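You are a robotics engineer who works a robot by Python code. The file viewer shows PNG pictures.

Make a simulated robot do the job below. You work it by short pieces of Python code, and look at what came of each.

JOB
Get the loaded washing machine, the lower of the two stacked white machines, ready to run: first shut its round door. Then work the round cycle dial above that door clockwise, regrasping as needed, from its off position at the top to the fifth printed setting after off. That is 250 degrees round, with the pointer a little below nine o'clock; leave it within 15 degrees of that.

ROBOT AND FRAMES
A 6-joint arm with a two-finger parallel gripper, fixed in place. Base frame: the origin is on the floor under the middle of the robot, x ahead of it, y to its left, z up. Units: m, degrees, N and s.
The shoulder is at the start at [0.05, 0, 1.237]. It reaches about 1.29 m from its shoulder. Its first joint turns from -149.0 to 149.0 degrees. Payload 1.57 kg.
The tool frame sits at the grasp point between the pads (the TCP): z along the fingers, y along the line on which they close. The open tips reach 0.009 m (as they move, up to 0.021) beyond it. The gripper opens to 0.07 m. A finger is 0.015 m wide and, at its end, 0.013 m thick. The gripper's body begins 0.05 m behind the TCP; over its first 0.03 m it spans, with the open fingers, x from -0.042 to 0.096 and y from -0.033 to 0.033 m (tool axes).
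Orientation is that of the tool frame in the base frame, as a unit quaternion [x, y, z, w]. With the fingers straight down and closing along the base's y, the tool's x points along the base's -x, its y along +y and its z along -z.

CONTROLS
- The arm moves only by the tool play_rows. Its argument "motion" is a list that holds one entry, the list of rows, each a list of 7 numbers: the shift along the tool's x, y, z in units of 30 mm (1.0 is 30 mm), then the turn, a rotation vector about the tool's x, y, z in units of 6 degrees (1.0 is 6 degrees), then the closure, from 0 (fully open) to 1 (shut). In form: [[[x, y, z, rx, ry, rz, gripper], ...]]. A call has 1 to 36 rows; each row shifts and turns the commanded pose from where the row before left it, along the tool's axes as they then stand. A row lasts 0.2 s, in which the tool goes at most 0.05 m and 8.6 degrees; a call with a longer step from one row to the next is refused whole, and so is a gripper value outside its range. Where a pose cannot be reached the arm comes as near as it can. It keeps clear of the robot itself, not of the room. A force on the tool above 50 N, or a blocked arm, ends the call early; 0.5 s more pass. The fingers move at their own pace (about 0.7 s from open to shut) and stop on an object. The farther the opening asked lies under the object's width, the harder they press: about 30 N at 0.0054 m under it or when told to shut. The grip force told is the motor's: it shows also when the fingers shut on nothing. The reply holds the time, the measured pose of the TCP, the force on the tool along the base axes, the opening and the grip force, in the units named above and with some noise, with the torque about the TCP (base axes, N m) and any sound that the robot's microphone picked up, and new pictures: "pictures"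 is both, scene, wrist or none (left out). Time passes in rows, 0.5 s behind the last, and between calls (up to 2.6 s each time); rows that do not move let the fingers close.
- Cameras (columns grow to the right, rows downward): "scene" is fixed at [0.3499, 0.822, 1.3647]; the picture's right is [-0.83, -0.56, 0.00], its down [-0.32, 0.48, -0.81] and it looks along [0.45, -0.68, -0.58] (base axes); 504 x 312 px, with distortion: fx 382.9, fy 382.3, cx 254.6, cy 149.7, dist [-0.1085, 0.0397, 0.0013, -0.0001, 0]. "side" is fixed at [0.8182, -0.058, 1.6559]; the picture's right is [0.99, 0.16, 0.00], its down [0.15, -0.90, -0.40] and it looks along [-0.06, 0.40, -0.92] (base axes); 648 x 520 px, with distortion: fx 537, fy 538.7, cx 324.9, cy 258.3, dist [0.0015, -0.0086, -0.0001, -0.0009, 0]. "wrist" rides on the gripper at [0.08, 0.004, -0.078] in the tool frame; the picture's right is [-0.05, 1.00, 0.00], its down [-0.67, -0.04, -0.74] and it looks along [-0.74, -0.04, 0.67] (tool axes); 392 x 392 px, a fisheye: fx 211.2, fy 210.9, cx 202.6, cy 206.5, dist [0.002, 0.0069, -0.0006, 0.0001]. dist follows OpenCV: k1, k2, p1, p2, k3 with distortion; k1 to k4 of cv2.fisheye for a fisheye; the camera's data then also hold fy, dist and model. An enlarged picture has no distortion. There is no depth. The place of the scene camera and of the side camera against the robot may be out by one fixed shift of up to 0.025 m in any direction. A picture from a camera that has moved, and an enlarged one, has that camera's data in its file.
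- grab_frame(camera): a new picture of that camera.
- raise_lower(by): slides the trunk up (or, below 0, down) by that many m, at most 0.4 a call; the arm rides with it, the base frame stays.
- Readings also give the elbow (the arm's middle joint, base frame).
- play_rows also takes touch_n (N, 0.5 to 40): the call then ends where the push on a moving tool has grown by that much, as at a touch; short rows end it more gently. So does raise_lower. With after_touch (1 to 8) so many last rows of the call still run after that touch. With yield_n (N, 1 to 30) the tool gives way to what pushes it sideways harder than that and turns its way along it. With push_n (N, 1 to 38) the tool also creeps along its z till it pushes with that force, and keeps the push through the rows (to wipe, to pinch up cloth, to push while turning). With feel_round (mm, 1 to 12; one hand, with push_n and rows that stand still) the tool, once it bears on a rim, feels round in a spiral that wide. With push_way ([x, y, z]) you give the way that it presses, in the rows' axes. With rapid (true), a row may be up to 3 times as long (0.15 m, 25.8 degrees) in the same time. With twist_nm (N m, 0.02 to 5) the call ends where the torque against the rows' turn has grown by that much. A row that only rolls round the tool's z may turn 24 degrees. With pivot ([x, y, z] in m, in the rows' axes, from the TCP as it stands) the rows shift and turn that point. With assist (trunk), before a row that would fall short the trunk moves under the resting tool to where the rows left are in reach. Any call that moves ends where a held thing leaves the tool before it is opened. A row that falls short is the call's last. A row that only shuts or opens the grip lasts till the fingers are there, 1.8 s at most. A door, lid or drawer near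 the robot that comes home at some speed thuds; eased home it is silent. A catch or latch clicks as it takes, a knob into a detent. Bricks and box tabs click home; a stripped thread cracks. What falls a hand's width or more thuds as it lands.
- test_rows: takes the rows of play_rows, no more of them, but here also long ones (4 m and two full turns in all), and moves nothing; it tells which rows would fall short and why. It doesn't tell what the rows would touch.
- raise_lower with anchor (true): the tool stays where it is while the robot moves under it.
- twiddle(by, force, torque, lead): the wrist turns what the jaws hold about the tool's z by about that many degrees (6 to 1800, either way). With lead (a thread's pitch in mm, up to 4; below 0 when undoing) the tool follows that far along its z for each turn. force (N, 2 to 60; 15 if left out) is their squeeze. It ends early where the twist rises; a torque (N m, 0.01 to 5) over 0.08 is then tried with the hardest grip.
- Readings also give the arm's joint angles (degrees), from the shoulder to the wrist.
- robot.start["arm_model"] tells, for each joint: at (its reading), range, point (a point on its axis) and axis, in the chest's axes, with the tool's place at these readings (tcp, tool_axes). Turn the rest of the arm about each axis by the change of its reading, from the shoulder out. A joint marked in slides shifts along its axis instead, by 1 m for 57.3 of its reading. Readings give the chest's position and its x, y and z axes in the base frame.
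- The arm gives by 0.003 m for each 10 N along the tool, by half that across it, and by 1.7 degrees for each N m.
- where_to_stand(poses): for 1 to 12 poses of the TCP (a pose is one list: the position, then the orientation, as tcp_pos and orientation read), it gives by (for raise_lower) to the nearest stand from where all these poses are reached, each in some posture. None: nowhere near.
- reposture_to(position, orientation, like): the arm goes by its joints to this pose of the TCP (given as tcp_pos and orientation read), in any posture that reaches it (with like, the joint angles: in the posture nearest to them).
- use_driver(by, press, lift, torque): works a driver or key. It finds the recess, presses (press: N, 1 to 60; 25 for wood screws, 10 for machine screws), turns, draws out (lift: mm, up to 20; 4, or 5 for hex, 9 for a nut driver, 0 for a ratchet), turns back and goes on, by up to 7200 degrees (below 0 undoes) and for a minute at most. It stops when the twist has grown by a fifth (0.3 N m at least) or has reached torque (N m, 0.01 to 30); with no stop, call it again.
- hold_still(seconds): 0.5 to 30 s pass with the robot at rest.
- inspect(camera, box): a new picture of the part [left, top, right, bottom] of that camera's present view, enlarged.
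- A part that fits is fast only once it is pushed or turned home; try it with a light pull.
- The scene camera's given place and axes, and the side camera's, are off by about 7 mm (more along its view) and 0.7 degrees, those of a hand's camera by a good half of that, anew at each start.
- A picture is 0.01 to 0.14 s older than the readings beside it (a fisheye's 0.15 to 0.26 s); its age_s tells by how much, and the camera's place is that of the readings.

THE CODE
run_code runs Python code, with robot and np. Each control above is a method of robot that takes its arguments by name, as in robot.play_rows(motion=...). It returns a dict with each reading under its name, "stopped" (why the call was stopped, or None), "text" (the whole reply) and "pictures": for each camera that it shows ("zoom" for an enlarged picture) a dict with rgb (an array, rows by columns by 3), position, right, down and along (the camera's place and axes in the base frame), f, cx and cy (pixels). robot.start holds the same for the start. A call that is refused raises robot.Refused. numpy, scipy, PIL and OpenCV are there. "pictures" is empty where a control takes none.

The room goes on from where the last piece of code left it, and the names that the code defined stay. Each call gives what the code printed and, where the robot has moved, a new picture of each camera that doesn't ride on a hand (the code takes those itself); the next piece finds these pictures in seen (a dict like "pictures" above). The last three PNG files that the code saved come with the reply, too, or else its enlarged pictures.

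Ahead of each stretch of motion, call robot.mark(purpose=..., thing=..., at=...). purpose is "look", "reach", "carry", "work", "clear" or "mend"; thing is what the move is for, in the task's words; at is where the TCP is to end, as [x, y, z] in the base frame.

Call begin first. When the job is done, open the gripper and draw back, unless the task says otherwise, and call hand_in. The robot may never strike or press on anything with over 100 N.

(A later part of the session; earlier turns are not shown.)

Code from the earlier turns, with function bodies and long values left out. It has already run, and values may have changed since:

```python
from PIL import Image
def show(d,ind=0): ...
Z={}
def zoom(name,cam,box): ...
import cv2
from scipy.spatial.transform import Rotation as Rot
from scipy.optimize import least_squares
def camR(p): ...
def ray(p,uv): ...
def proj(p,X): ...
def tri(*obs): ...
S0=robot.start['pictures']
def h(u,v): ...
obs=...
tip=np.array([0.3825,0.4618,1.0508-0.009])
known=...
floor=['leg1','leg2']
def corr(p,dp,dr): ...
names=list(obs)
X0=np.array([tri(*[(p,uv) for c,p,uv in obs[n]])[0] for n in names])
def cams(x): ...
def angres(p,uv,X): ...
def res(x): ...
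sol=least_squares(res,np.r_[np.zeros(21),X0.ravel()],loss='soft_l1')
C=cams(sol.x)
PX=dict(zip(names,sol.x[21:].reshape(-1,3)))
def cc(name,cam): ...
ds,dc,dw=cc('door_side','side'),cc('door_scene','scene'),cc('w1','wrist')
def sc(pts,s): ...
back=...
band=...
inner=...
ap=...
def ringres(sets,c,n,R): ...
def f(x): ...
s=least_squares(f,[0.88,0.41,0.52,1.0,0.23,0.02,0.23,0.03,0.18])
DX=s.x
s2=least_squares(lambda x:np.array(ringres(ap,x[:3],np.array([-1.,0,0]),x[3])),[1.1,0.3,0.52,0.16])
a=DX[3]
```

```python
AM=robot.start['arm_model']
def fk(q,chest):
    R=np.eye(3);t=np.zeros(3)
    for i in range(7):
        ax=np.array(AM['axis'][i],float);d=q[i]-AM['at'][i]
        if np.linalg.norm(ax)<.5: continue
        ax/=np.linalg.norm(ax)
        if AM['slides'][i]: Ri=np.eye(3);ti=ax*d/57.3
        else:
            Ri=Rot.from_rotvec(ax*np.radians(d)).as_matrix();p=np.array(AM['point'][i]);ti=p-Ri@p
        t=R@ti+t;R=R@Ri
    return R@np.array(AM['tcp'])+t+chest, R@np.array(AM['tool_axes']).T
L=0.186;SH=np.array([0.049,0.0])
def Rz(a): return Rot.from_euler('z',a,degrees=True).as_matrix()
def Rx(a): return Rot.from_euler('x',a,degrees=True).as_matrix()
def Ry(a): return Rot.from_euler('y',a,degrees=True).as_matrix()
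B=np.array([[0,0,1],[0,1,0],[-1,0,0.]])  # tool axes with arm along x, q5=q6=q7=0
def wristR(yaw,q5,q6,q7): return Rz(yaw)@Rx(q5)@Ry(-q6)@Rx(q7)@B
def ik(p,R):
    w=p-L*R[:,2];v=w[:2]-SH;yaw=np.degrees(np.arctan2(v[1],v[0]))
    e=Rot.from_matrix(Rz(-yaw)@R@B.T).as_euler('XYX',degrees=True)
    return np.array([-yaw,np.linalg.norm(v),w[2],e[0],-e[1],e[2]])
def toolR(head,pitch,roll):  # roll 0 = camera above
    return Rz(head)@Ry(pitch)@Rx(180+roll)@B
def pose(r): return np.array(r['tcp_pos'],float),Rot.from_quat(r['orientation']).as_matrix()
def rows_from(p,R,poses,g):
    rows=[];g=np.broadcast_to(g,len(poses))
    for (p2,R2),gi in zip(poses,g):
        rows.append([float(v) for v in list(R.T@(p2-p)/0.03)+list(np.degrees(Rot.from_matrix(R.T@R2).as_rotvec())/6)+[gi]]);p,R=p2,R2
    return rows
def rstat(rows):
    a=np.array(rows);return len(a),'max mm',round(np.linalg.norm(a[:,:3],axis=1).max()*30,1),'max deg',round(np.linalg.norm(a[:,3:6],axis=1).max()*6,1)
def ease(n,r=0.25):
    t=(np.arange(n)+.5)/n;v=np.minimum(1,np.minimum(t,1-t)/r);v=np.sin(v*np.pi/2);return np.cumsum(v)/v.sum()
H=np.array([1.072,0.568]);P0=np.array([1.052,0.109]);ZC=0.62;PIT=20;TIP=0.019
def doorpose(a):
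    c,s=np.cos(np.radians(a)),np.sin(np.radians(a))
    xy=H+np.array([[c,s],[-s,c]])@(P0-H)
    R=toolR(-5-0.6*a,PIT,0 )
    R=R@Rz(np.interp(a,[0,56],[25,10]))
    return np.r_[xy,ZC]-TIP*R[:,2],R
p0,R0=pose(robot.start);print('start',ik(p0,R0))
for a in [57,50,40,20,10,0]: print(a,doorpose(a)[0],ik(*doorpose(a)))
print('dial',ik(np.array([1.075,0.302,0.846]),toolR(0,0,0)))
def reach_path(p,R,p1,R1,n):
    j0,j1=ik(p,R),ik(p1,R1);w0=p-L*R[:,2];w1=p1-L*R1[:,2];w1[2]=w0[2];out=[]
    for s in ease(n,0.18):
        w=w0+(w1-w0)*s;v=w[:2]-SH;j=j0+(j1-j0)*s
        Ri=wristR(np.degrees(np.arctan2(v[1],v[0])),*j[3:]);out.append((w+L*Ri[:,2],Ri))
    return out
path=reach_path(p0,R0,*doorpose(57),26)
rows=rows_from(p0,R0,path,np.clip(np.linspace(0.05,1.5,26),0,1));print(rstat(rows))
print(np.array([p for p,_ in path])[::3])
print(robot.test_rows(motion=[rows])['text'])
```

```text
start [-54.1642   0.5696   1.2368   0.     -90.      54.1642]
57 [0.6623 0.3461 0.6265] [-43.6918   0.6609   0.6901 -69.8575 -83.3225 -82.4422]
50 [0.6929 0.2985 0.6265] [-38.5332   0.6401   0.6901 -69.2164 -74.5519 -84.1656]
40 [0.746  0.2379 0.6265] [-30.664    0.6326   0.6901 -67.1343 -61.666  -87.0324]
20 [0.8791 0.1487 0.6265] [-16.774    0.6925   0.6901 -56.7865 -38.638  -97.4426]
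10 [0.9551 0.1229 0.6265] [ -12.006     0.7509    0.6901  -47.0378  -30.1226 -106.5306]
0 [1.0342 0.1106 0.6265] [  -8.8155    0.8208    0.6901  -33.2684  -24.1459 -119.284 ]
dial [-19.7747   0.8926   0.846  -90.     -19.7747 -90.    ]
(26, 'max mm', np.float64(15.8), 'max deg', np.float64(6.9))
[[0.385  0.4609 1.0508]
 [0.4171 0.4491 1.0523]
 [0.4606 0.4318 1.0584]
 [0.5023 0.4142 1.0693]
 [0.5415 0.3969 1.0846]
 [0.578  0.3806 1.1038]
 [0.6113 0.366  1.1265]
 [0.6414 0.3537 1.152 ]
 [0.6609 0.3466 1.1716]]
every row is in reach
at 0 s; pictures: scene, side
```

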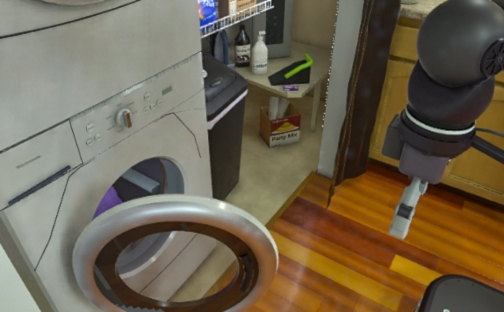

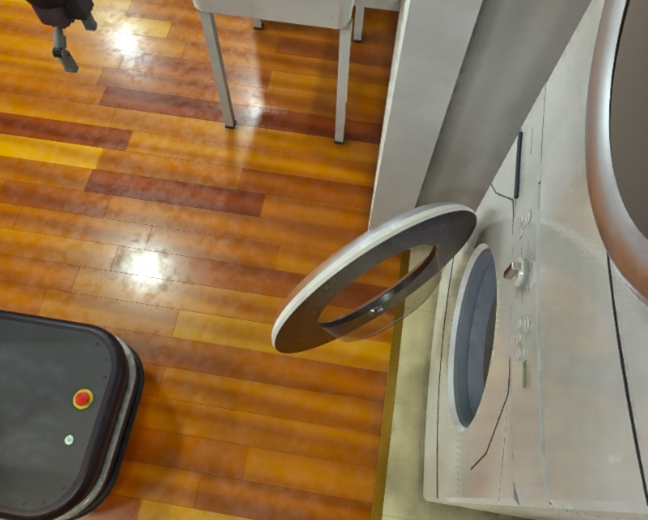

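```python
body=np.array([[x,y,z] for x in(-.045,.11) for y in(-.04,.04) for z in(-.05,-.13)]+[[0,0,.021]])
nd=np.array([-np.cos(DX[3]),np.sin(DX[3]),0])
cl=[(((p+body@R.T)-DX[:3])@nd).min()-0.047 for p,R in path];print(np.round(cl,3))
assert min(cl)>0.02
def brief(r): print(r['text'])
pp,Rp=doorpose(57)
robot.mark(purpose='reach',thing='round door of the washing machine',at=[float(v) for v in pp])
dz=0.6901-1.2368
r=robot.raise_lower(by=-0.4);brief(r)
assert not r['stopped']
r=robot.raise_lower(by=float(0.6901-ik(*pose(r))[2]));brief(r)
assert not r['stopped']
p,R=pose(r)
path=reach_path(p,R,pp,Rp,24)
rows=rows_from(p,R,path,np.clip(np.linspace(0.05,1.5,24),0,1));print(rstat(rows))
t=robot.test_rows(motion=[rows])['text'];print(t);assert 'every row' in t
r=robot.play_rows(motion=[rows],pictures='wrist');brief(r)
print(ik(*pose(r)))
Image.fromarray(r['pictures']['wrist']['rgb']).resize((784,784),Image.LANCZOS).save('wrist.png')
```

```text
[0.274 0.269 0.262 0.254 0.246 0.238 0.231 0.225 0.212 0.192 0.174 0.156
 0.14  0.126 0.114 0.103 0.095 0.088 0.083 0.079 0.077 0.069 0.06  0.054
 0.05  0.048]
time: 5.0
tcp_pos: [0.3822, 0.4619, 0.65]
orientation: [0.0, 1.0, 0.0, 0.0]
contact_force: [0.5, 0.2, 0.2]
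torque: [0.0, 0.01, 0.02]
gripper_width: 0.0697
finger_force: 0.2
joint angles: [-54.2, 0.0, 2.6, 2.6, 0.0, -89.9, 54.3]
elbow: [0.3246, 0.3822, 0.8359]
trunk travel left (down, up): [-0.332, 0.638]
chest position: [-0.0002, -0.0005, 0.8366]
chest axes: [[1.0, -0.0004, 0.0001], [0.0004, 1.0, -0.0001], [-0.0001, 0.0001, 1.0]]
time: 7.0
tcp_pos: [0.3828, 0.4623, 0.5043]
orientation: [0.0, 1.0, 0.0, 0.0]
contact_force: [-0.4, 0.4, 0.0]
torque: [-0.02, 0.01, -0.01]
gripper_width: 0.0697
finger_force: 0.1
joint angles: [-54.2, 0.0, 2.5, 2.5, 0.0, -89.9, 54.2]
elbow: [0.324, 0.3808, 0.6884]
trunk travel left (down, up): [-0.186, 0.784]
chest position: [-0.0007, 0.001, 0.6896]
chest axes: [[1.0, -0.0003, 0.0001], [0.0003, 1.0, -0.0001], [-0.0001, 0.0001, 1.0]]
(24, 'max mm', np.float64(17.1), 'max deg', np.float64(7.4))
every row is in reach
time: 12.1
tcp_pos: [0.6623, 0.3455, 0.628]
orientation: [0.745, -0.34, 0.555, 0.145]
contact_force: [-0.2, 0.0, 0.0]
torque: [0.0, -0.03, -0.01]
gripper_width: 0.0003
finger_force: 21.7
joint angles: [-43.7, 0.0, 5.2, 5.2, -69.7, -83.5, -82.5]
elbow: [0.4544, 0.3853, 0.6944]
joints allow a turn about the tool's z of: [250.0, -90.0]
trunk travel left (down, up): [-0.186, 0.784]
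chest position: [-0.0007, 0.0015, 0.6924]
chest axes: [[1.0, -0.0002, 0.0001], [0.0002, 1.0, -0.0001], [-0.0001, 0.0001, 1.0]]
[-43.6585   0.6604   0.6916 -69.8755 -83.2647 -82.5719]
at 12 s; pictures: scene, side, wrist.png
```

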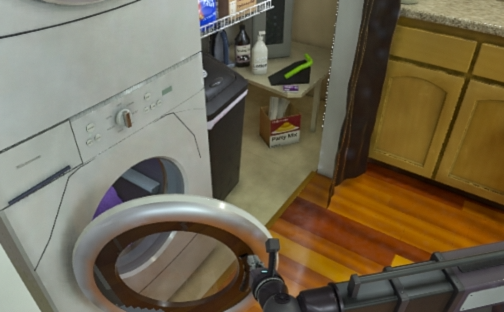

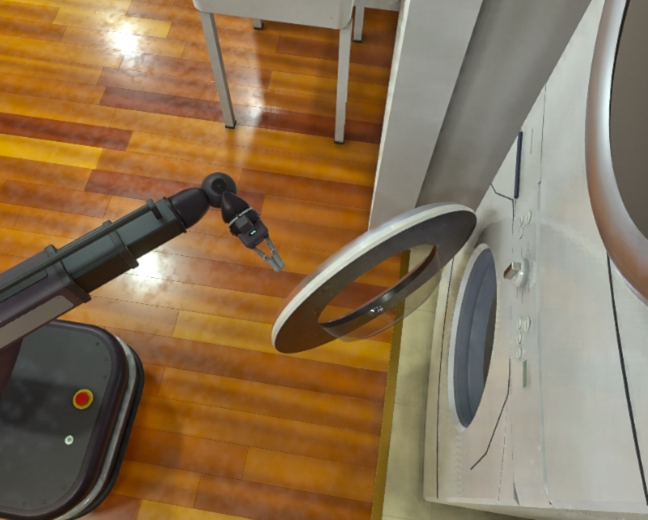

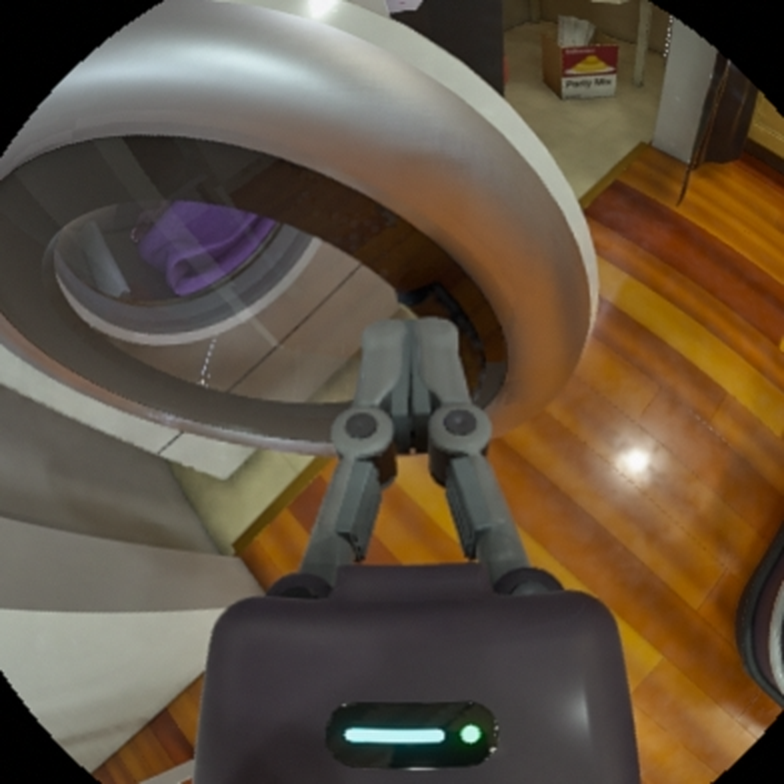

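```python
def overlay(p,curves,name,s=2):
    im=cv2.resize(p['rgb'],None,fx=s,fy=s,interpolation=cv2.INTER_CUBIC)
    for X,col in curves:
        for u,v in proj(p,X): 
            if abs(u)<2000 and abs(v)<2000: cv2.circle(im,(int(round((u+.5)*s-.5)),int(round((v+.5)*s-.5))),1 if len(X)>8 else 3,col,-1)
    Image.fromarray(im).save(name)
def circ(c,n,R,k=120):
    u=np.cross(n,[0,0,1.]);u/=np.linalg.norm(u);v=np.cross(n,u);t=np.linspace(0,2*np.pi,k)
    return c+R*(np.outer(np.cos(t),u)+np.outer(np.sin(t),v))
Wd=r['pictures']['wrist']
pc,Rc=doorpose(50.4)
overlay(Wd,[(circ(DX[:3],nd,DX[4]),(255,0,0)),(circ(DX[:3]+nd*DX[5],nd,DX[6]),(0,255,0)),(circ(DX[:3]+nd*DX[7],nd,DX[8]),(0,255,255)),([pc+TIP*Rc[:,2]],(255,255,0))],'ov.png')
```

```text
at 12 s; pictures: ov.png
```

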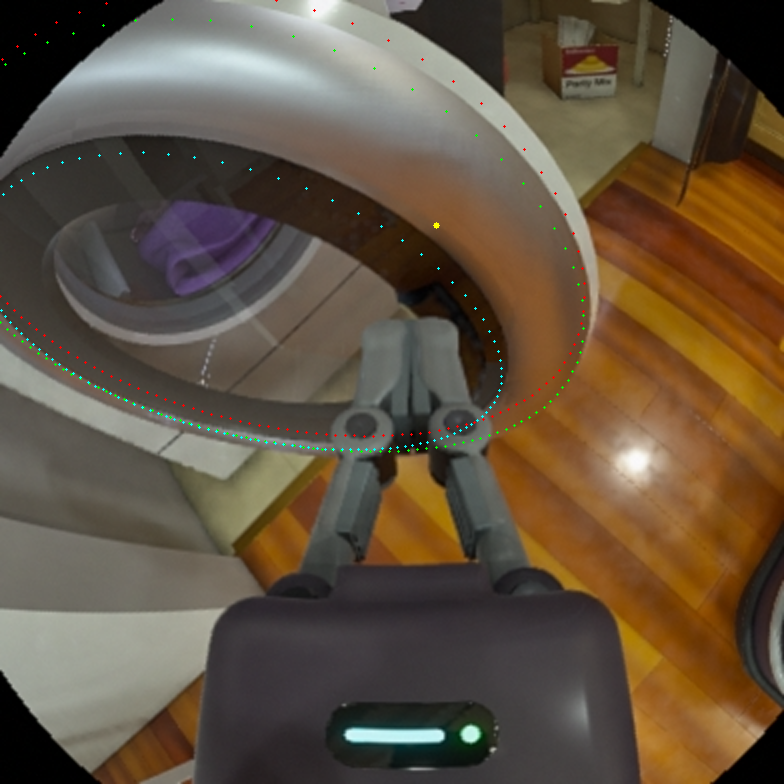

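```python
back2=back+[(Wd,sc([(430,26),(500,95),(560,177),(590,245),(598,300)],2))]
band2=band+[(Wd,sc([(240,0),(330,20),(400,50),(470,100),(530,165),(570,228),(589,290)],2))]
inner2=inner+[(Wd,sc([(2,180),(60,148),(140,134),(220,142),(300,167),(380,207),(450,262),(495,320),(508,365)],2))]
def f2(x):
    c=x[:3];a=x[3];n=np.array([-np.cos(a),np.sin(a),0]);sh=x[9:12]
    def S(sets): return [(p if p is Wd else corr(p,sh,np.zeros(3)),pts) for p,pts in sets]
    return np.array(ringres(S(back2),c,n,x[4])+ringres(S(band2),c+n*x[5],n,x[6])+ringres(S(inner2),c+n*x[7],n,x[8])+list(sh*0.15))
s=least_squares(f2,np.r_[DX,0,0,0]);print(s.x,np.degrees(s.x[3]),np.std(s.fun));DX2=s.x
nd2=np.array([-np.cos(DX2[3]),np.sin(DX2[3]),0])
v=pc+TIP*Rc[:,2]-DX2[:3];print('out of plane',v@nd2,'radius',np.linalg.norm(v-(v@nd2)*nd2))
overlay(Wd,[(circ(DX2[:3],nd2,DX2[4]),(255,0,0)),(circ(DX2[:3]+nd2*DX2[5],nd2,DX2[6]),(0,255,0)),(circ(DX2[:3]+nd2*DX2[7],nd2,DX2[8]),(0,255,255))],'ov.png')
```

```text
[ 0.8796  0.3778  0.488   0.879   0.27    0.0214  0.2665  0.0347  0.2155
 -0.0041 -0.0027  0.0081] 50.36409585046759 0.001489731646442811
out of plane 0.04401337379641023 radius 0.23097999729774413
at 12 s; pictures: ov.png
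```

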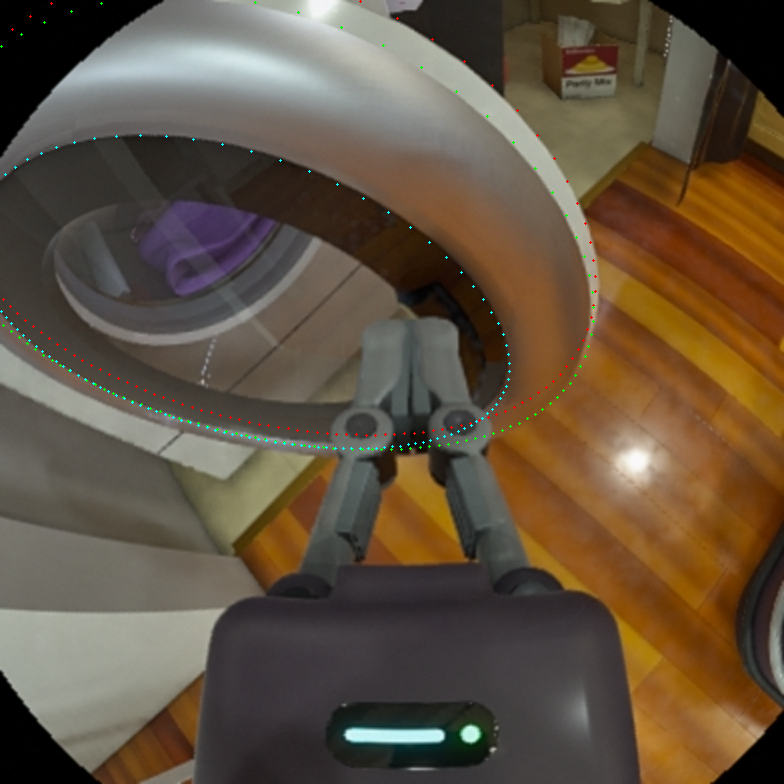

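```python
H=np.array([1.069,0.566]);P0=np.array([1.049,0.103]);ZC=0.6212
p,R=pose(r)
n=30
t=(np.arange(n)+.5)/n;v=np.interp(t,[0,0.08,0.2,0.4,0.75,1],[0.25,0.5,0.55,1,1,0.2]);ang=57-52*np.cumsum(v)/v.sum()
path=[doorpose(a) for a in ang]
rows=rows_from(p,R,path,1);print(rstat(rows),np.round(ang,1))
t=robot.test_rows(motion=[rows])['text'];print(t);assert 'every row' in t
robot.mark(purpose='work',thing='round door of the washing machine',at=[float(v) for v in doorpose(0)[0]])
r=robot.play_rows(motion=[rows],pictures='wrist');brief(r)
Image.fromarray(r['pictures']['wrist']['rgb']).resize((784,784),Image.LANCZOS).save('wrist.png')
```

```text
(30, 'max mm', np.float64(18.8), 'max deg', np.float64(1.3)) [56.3 55.4 54.2 53.  51.8 50.5 49.2 47.6 45.9 44.  42.  39.8 37.4 35.1
 32.8 30.5 28.2 25.9 23.6 21.2 18.9 16.6 14.3 12.2 10.4  8.8  7.5  6.4
  5.6  5. ]
every row is in reach
time: 18.4
tcp_pos: [0.9917, 0.1082, 0.6286]
orientation: [0.788, -0.224, 0.569, -0.077]
contact_force: [-0.8, 0.8, -0.4]
torque: [-0.03, -0.01, 0.01]
gripper_width: 0.0003
finger_force: 22.0
joint angles: [-9.9, 0.0, 8.6, 8.6, -40.6, -26.7, -112.6]
elbow: [0.7161, 0.1178, 0.6923]
joints allow a turn about the tool's z of: [280.0, -60.0]
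trunk travel left (down, up): [-0.186, 0.784]
chest position: [-0.0006, 0.0014, 0.6925]
chest axes: [[1.0, -0.0001, 0.0], [0.0001, 1.0, -0.0001], [0.0, 0.0001, 1.0]]
at 18 s; pictures: scene, side, wrist.png
```

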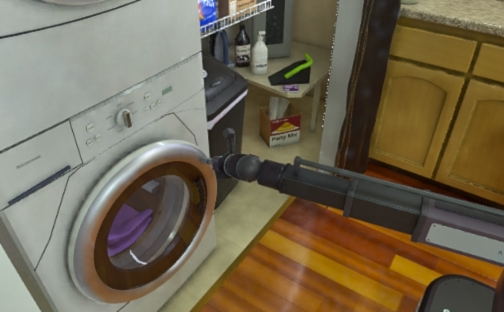

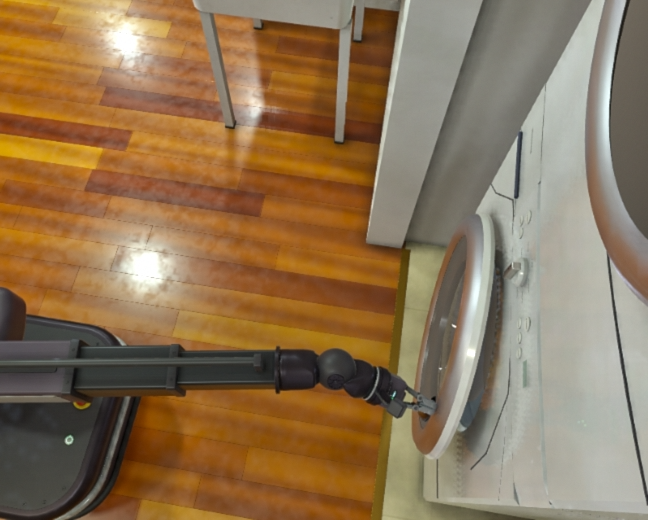

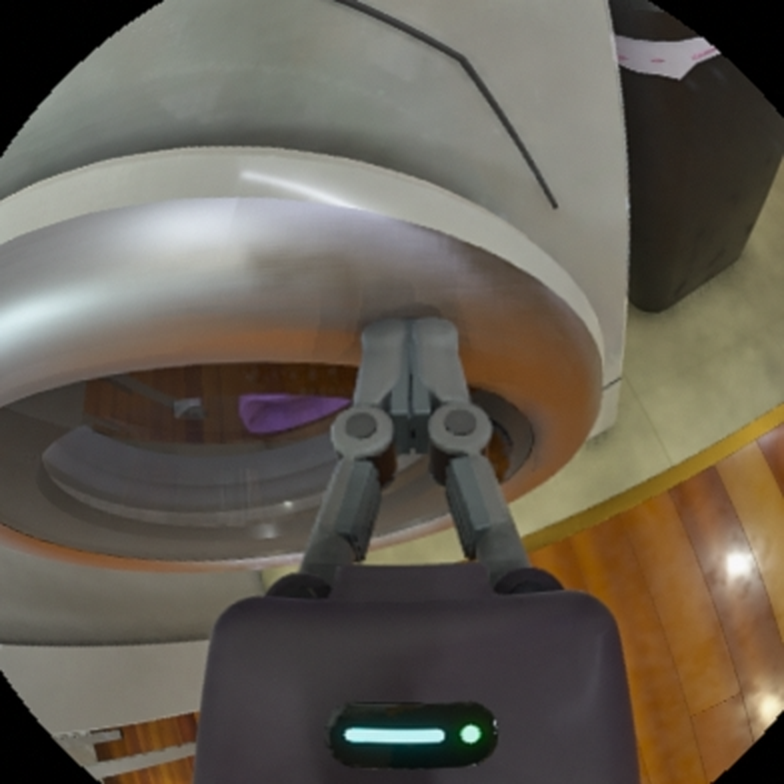

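```python
p,R=pose(r)
d=np.array([1,0.0,0])
steps=np.r_[[0.005]*5,[0.004]*2,[0.0025]*11]
path=[(p+d*s,R) for s in np.cumsum(steps)]
rows=rows_from(p,R,path,1);print(rstat(rows),steps.sum())
r=robot.play_rows(motion=[rows],touch_n=24,pictures='wrist');brief(r)
Image.fromarray(r['pictures']['wrist']['rgb']).resize((784,784),Image.LANCZOS).save('wrist.png')
zoom('door_side_c','side',[380,200,620,500])
```

```text
(18, 'max mm', np.float64(5.0), 'max deg', np.float64(0.0)) 0.060500000000000005
time: 21.8
tcp_pos: [1.0274, 0.1091, 0.6275]
orientation: [0.788, -0.224, 0.569, -0.077]
contact_force: [-6.1, -1.1, -1.3]
torque: [0.0, 0.02, 0.02]
gripper_width: 0.0003
finger_force: 21.7
joint angles: [-9.4, 0.0, 9.6, 9.6, -40.0, -26.5, -113.3]
elbow: [0.7596, 0.1157, 0.691]
joints allow a turn about the tool's z of: [280.0, -60.0]
trunk travel left (down, up): [-0.185, 0.785]
chest position: [-0.0001, 0.0, 0.6908]
chest axes: [[1.0, -0.0001, 0.0002], [0.0001, 1.0, 0.0], [-0.0002, 0.0, 1.0]]
heard: click
stopped in row 14: the force on the tool changed by as much as was asked; the commanded pose now lies on the row's line, as far along as the tool got
door_side_c {'position': array([ 0.8182, -0.058 ,  1.6559]), 'right': array([0.9873, 0.1591, 0.    ]), 'down': array([ 0.1458, -0.9046, -0.4006]), 'along': array([-0.0637,  0.3955, -0.9162]), 'f': 931.1, 'cx': 79.7, 'cy': 100.7, 'age_s': 0.111, 'rgb': (520, 648, 3)}
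at 22 s; pictures: scene, side, wrist.png, door_side_c.png
```

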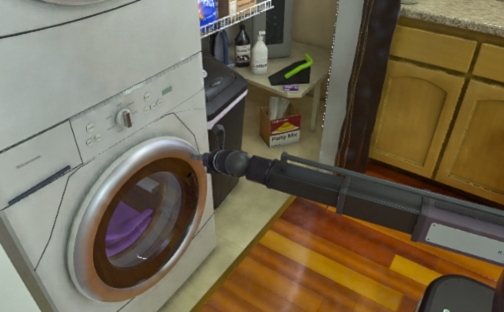

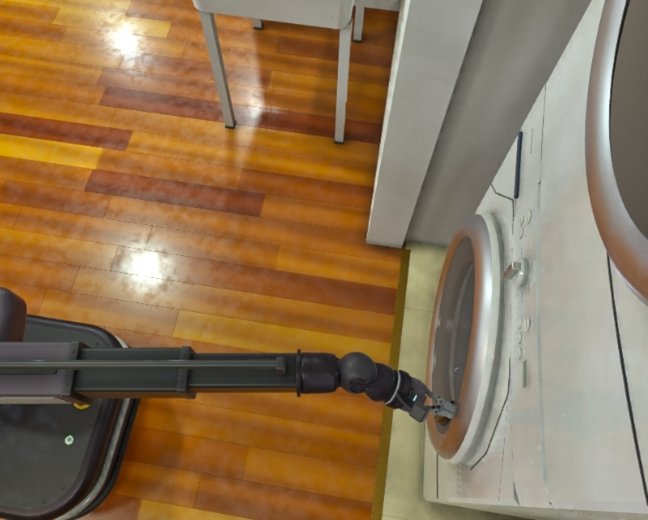

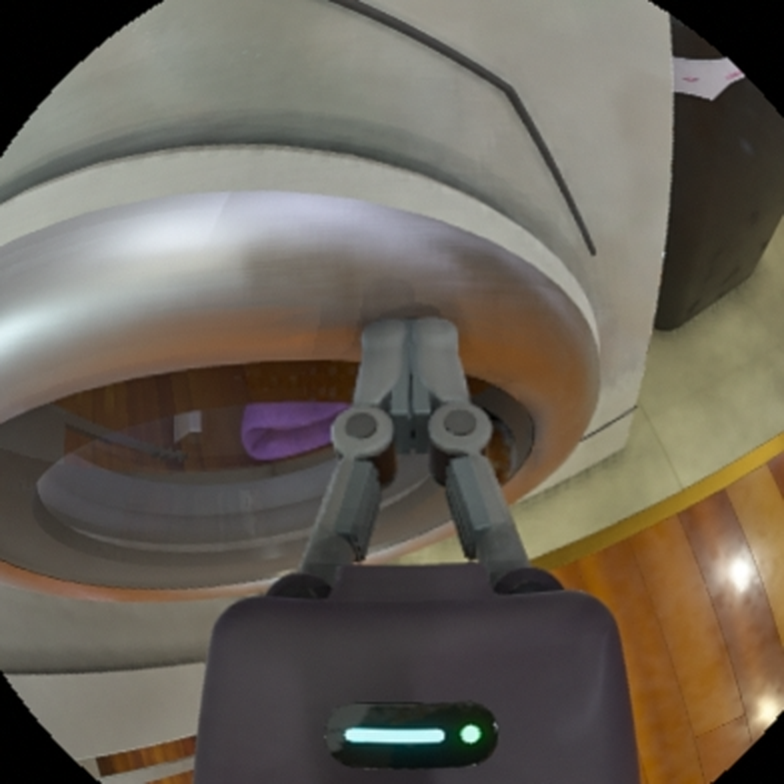

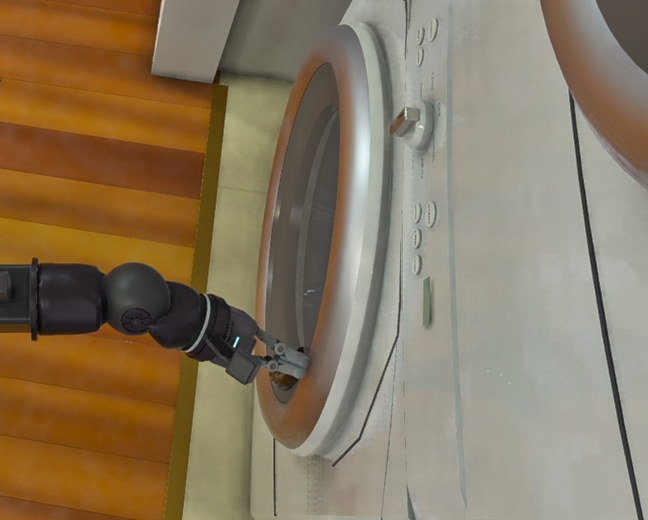

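```python
r_latch=r
zoom('tip_side','side',[380,360,488,446]);zoom('tip_scene','scene',[170,130,254,182])
p,R=pose(r)
T=p+0.021*R[:,2]
pts=[T+R@[x,y,0] for x in(-.0075,.0075) for y in(-.011,.011)]
overlay(cc('tip_side','side'),[(pts,(255,0,0)),([p-L*R[:,2]],(0,255,0))],'a.png')
overlay(cc('tip_scene','scene'),[(pts,(255,0,0)),([p-L*R[:,2]],(0,255,0))],'b.png')
overlay(r['pictures']['wrist'],[(pts,(255,0,0)),([PX['crk2'],PX['crk3']],(0,255,0))],'c.png')
```

```text
tip_side {'position': array([ 0.8182, -0.058 ,  1.6559]), 'right': array([0.9873, 0.1591, 0.    ]), 'down': array([ 0.1458, -0.9046, -0.4006]), 'along': array([-0.0637,  0.3955, -0.9162]), 'f': 3218.2, 'cx': -330.7, 'cy': -605.0, 'age_s': 0.111, 'rgb': (520, 648, 3)}
tip_scene {'position': array([0.3499, 0.822 , 1.3647]), 'right': array([-0.8318, -0.5551,  0.    ]), 'down': array([-0.3237,  0.485 , -0.8124]), 'along': array([ 0.4509, -0.6757, -0.5831]), 'f': 2285.6, 'cx': 507.6, 'cy': 118.6, 'age_s': 0.121, 'rgb': (313, 504, 3)}
at 22 s; pictures: a.png, b.png, c.png
```

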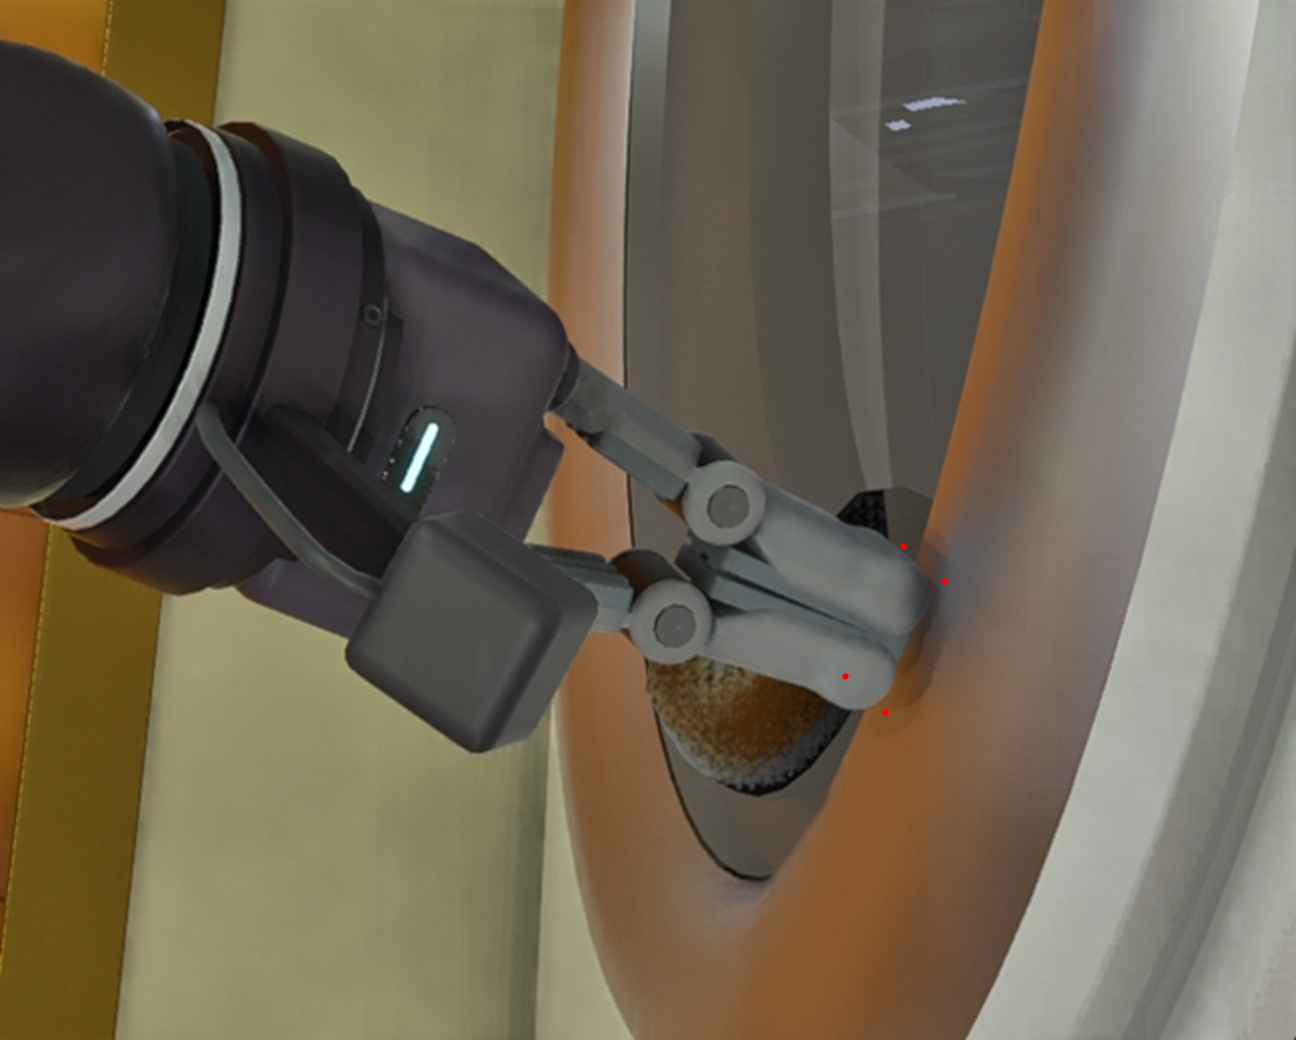

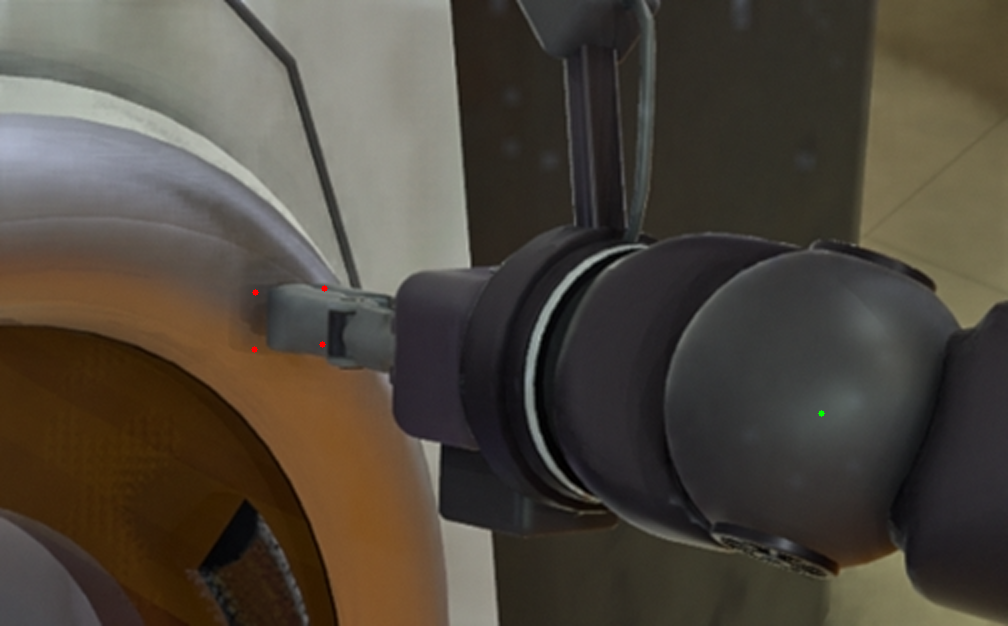

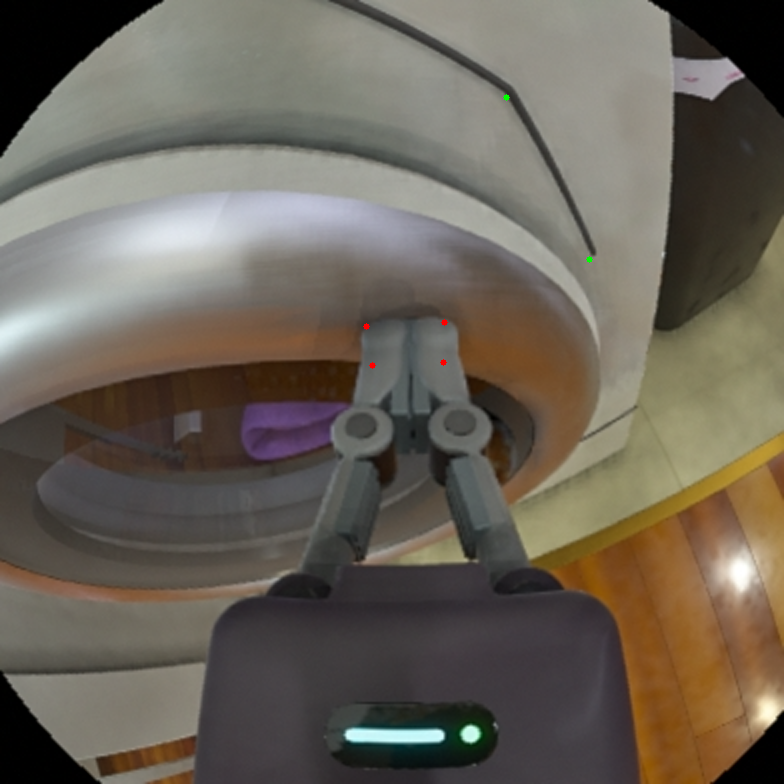

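```python
p,R=pose(r)
Rd=toolR(0,0,0);pre=np.array([0.995,0.3015,0.848])
w0=p-L*R[:,2];w1=pre-L*Rd[:,2];w1[2]=w0[2]
n=16;ss=ease(n,0.3);path=[]
rv=Rot.from_matrix(R.T@Rd).as_rotvec()
for s in ss:
    sx=1-(1-s)**4; sy=s**1.4
    Ri=R@Rot.from_rotvec(rv*sy).as_matrix()
    pi=np.array([p[0]+(pre[0]-p[0])*sx,p[1]+(pre[1]-p[1])*sy,w0[2]+L*Ri[2,2]]);path.append((pi,Ri))
g=np.interp(ss,[0,0.3,0.9,1],[1,1,0.5,0.5])
rows=rows_from(p,R,path,g);print(rstat(rows));print(np.array([q for q,_ in path]))
t=robot.test_rows(motion=[rows])['text'];print(t);assert 'every row' in t
robot.mark(purpose='reach',thing='cycle dial',at=[1.06,0.3015,0.848])
r=robot.play_rows(motion=[rows]);brief(r);assert not r['stopped']
r=robot.raise_lower(by=float(pre[2]-r['tcp_pos'][2]));brief(r)
r_pre=r
Wp=robot.grab_frame(camera='wrist')['pictures']['wrist']
overlay(Wp,[([PX[k] for k in ['bartop','barbot','OFF','SPIN','NORMAL','power','hot','start','lamp']],(255,0,0))],'wrist.png')
zoom('wd','wrist',[140,50,270,180]);Image.fromarray(Z['wd']['rgb']).resize((1176,1176),Image.LANCZOS).save('wd.png')
```

```text
(16, 'max mm', np.float64(20.3), 'max deg', np.float64(3.3))
[[1.0257 0.1095 0.6276]
 [1.0213 0.112  0.6285]
 [1.0154 0.1177 0.6304]
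 [1.0095 0.1267 0.6335]
 [1.0047 0.1384 0.6374]
 [1.0011 0.1517 0.642 ]
 [0.9987 0.1663 0.6469]
 [0.997  0.182  0.6522]
 [0.996  0.1988 0.6579]
 [0.9954 0.2165 0.6638]
 [0.9951 0.2351 0.6699]
 [0.995  0.2545 0.6762]
 [0.995  0.2729 0.6821]
 [0.995  0.288  0.6868]
 [0.995  0.298  0.6899]
 [0.995  0.3015 0.691 ]]
every row is in reach
time: 25.4
tcp_pos: [0.9964, 0.3001, 0.6907]
orientation: [0.706, -0.001, 0.708, -0.002]
contact_force: [-0.3, -0.1, 0.2]
torque: [0.03, 0.02, -0.01]
gripper_width: 0.0346
finger_force: 0.1
joint angles: [-21.5, 0.0, 9.7, 9.7, -90.4, -21.4, -89.4]
elbow: [0.7141, 0.2634, 0.6916]
joints allow a turn about the tool's z of: [260.0, -80.0]
trunk travel left (down, up): [-0.185, 0.785]
chest position: [-0.0, 0.0, 0.6908]
chest axes: [[1.0, 0.0, 0.0], [0.0, 1.0, -0.0001], [0.0, 0.0001, 1.0]]
time: 27.7
tcp_pos: [0.9968, 0.2997, 0.8477]
orientation: [0.706, -0.001, 0.708, -0.002]
contact_force: [0.0, 0.7, 0.2]
torque: [-0.01, -0.04, -0.01]
gripper_width: 0.0346
finger_force: 0.1
joint angles: [-21.5, 0.0, 9.7, 9.7, -90.4, -21.4, -89.4]
elbow: [0.7172, 0.2636, 0.8471]
trunk travel left (down, up): [-0.343, 0.627]
chest position: [-0.0001, 0.0001, 0.8465]
chest axes: [[1.0, 0.0, 0.0], [0.0, 1.0, -0.0001], [0.0, 0.0001, 1.0]]
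wd {'position': array([0.9181, 0.2974, 0.9271]), 'right': array([ 0.0026, -0.9983, -0.0583]), 'down': array([-0.7439,  0.0371, -0.6673]), 'along': array([ 0.6683,  0.0451, -0.7425]), 'f': 473.5, 'cx': 188.3, 'cy': 451.5, 'age_s': 0.216, 'rgb': (392, 392, 3)}
at 28 s; pictures: scene, side, wrist.png, wd.png
```

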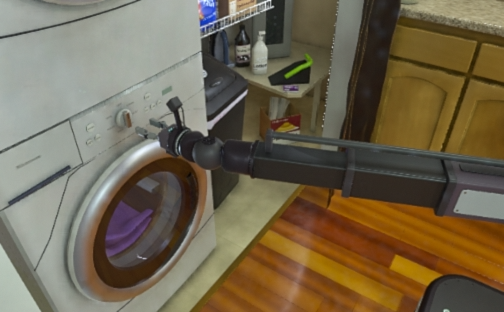

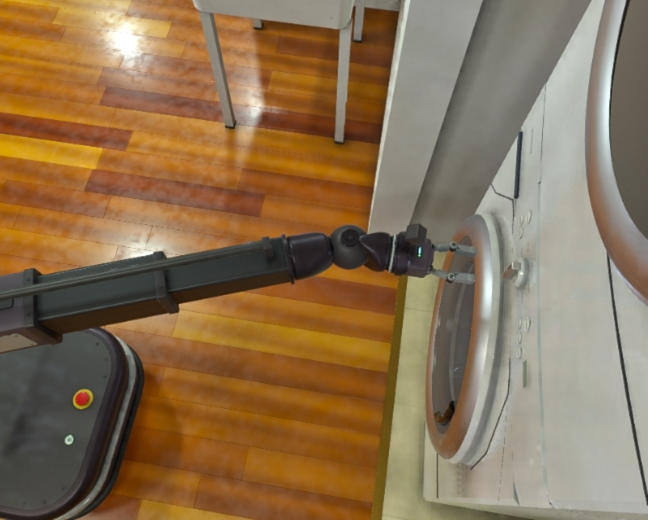

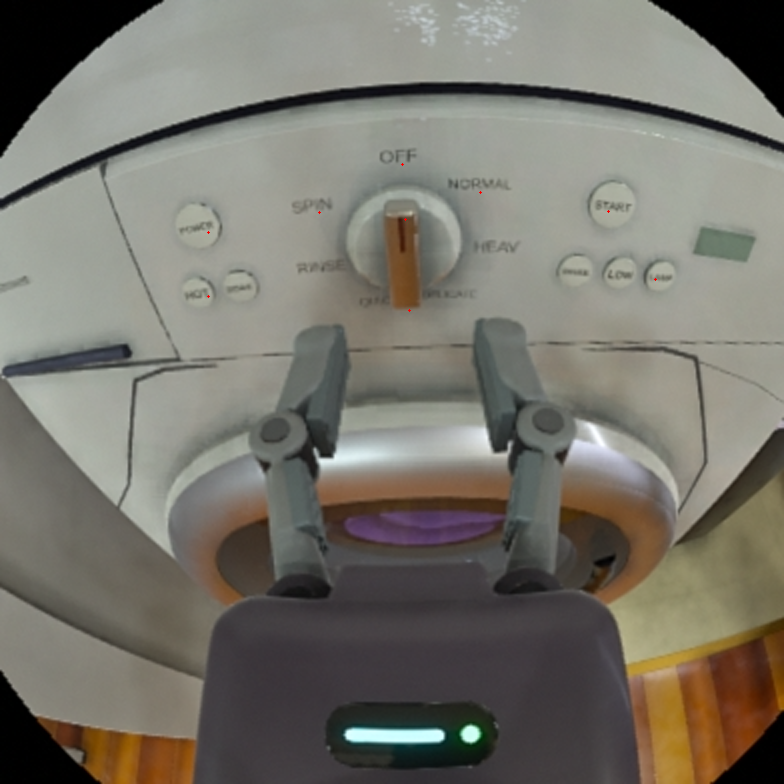

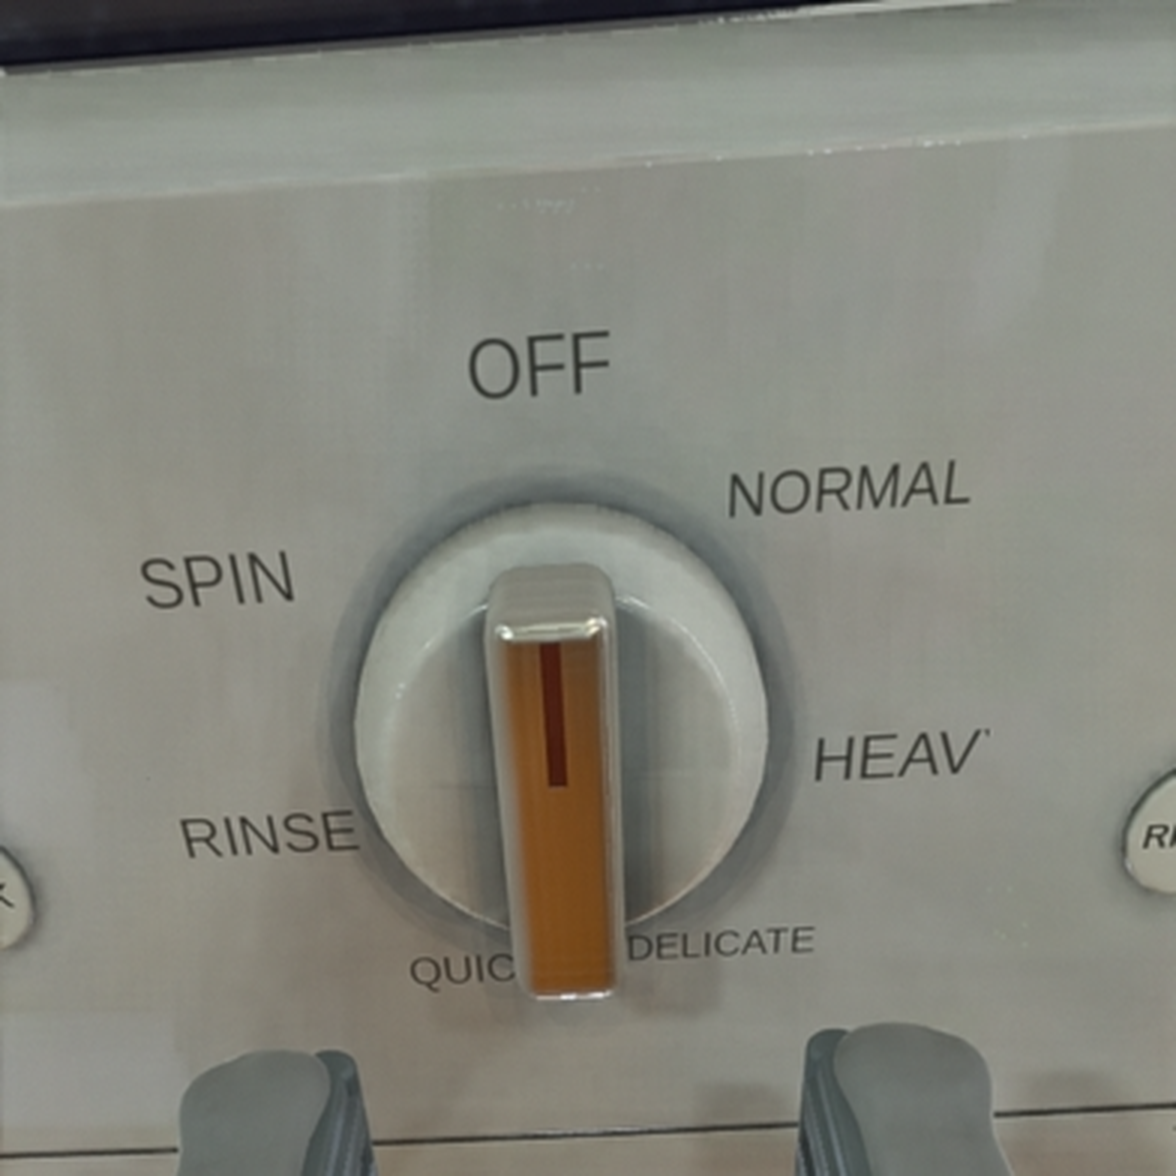

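```python
zoom('f_side','side',[430,222,538,308]);zoom('f_scene','scene',[100,98,184,150])
for n in ['f_side','f_scene']:
    im=Image.fromarray(Z[n]['rgb']); im.resize((im.width*2,im.height*2),Image.LANCZOS).save(n+'.png')
zoom('wf','wrist',[115,140,295,240]);im=Image.fromarray(Z['wf']['rgb']); im.resize((im.width*3,im.height*3),Image.LANCZOS).save('wf.png')
```

```text
f_side {'position': array([ 0.8182, -0.058 ,  1.6559]), 'right': array([0.9873, 0.1591, 0.    ]), 'down': array([ 0.1458, -0.9046, -0.4006]), 'along': array([-0.0637,  0.3955, -0.9162]), 'f': 3215.8, 'cx': -629.7, 'cy': 219.6, 'age_s': 0.124, 'rgb': (520, 648, 3)}
f_scene {'position': array([0.3499, 0.822 , 1.3647]), 'right': array([-0.8318, -0.5551,  0.    ]), 'down': array([-0.3237,  0.485 , -0.8124]), 'along': array([ 0.4509, -0.6757, -0.5831]), 'f': 2222.9, 'cx': 915.2, 'cy': 309.1, 'age_s': 0.101, 'rgb': (313, 504, 3)}
wf {'position': array([0.9181, 0.2974, 0.9271]), 'right': array([ 0.0026, -0.9983, -0.0583]), 'down': array([-0.7439,  0.0371, -0.6673]), 'along': array([ 0.6683,  0.0451, -0.7425]), 'f': 416.4, 'cx': 189.8, 'cy': 232.8, 'age_s': 0.216, 'rgb': (392, 392, 3)}
at 28 s; pictures: f_side.png, f_scene.png, wf.png
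```

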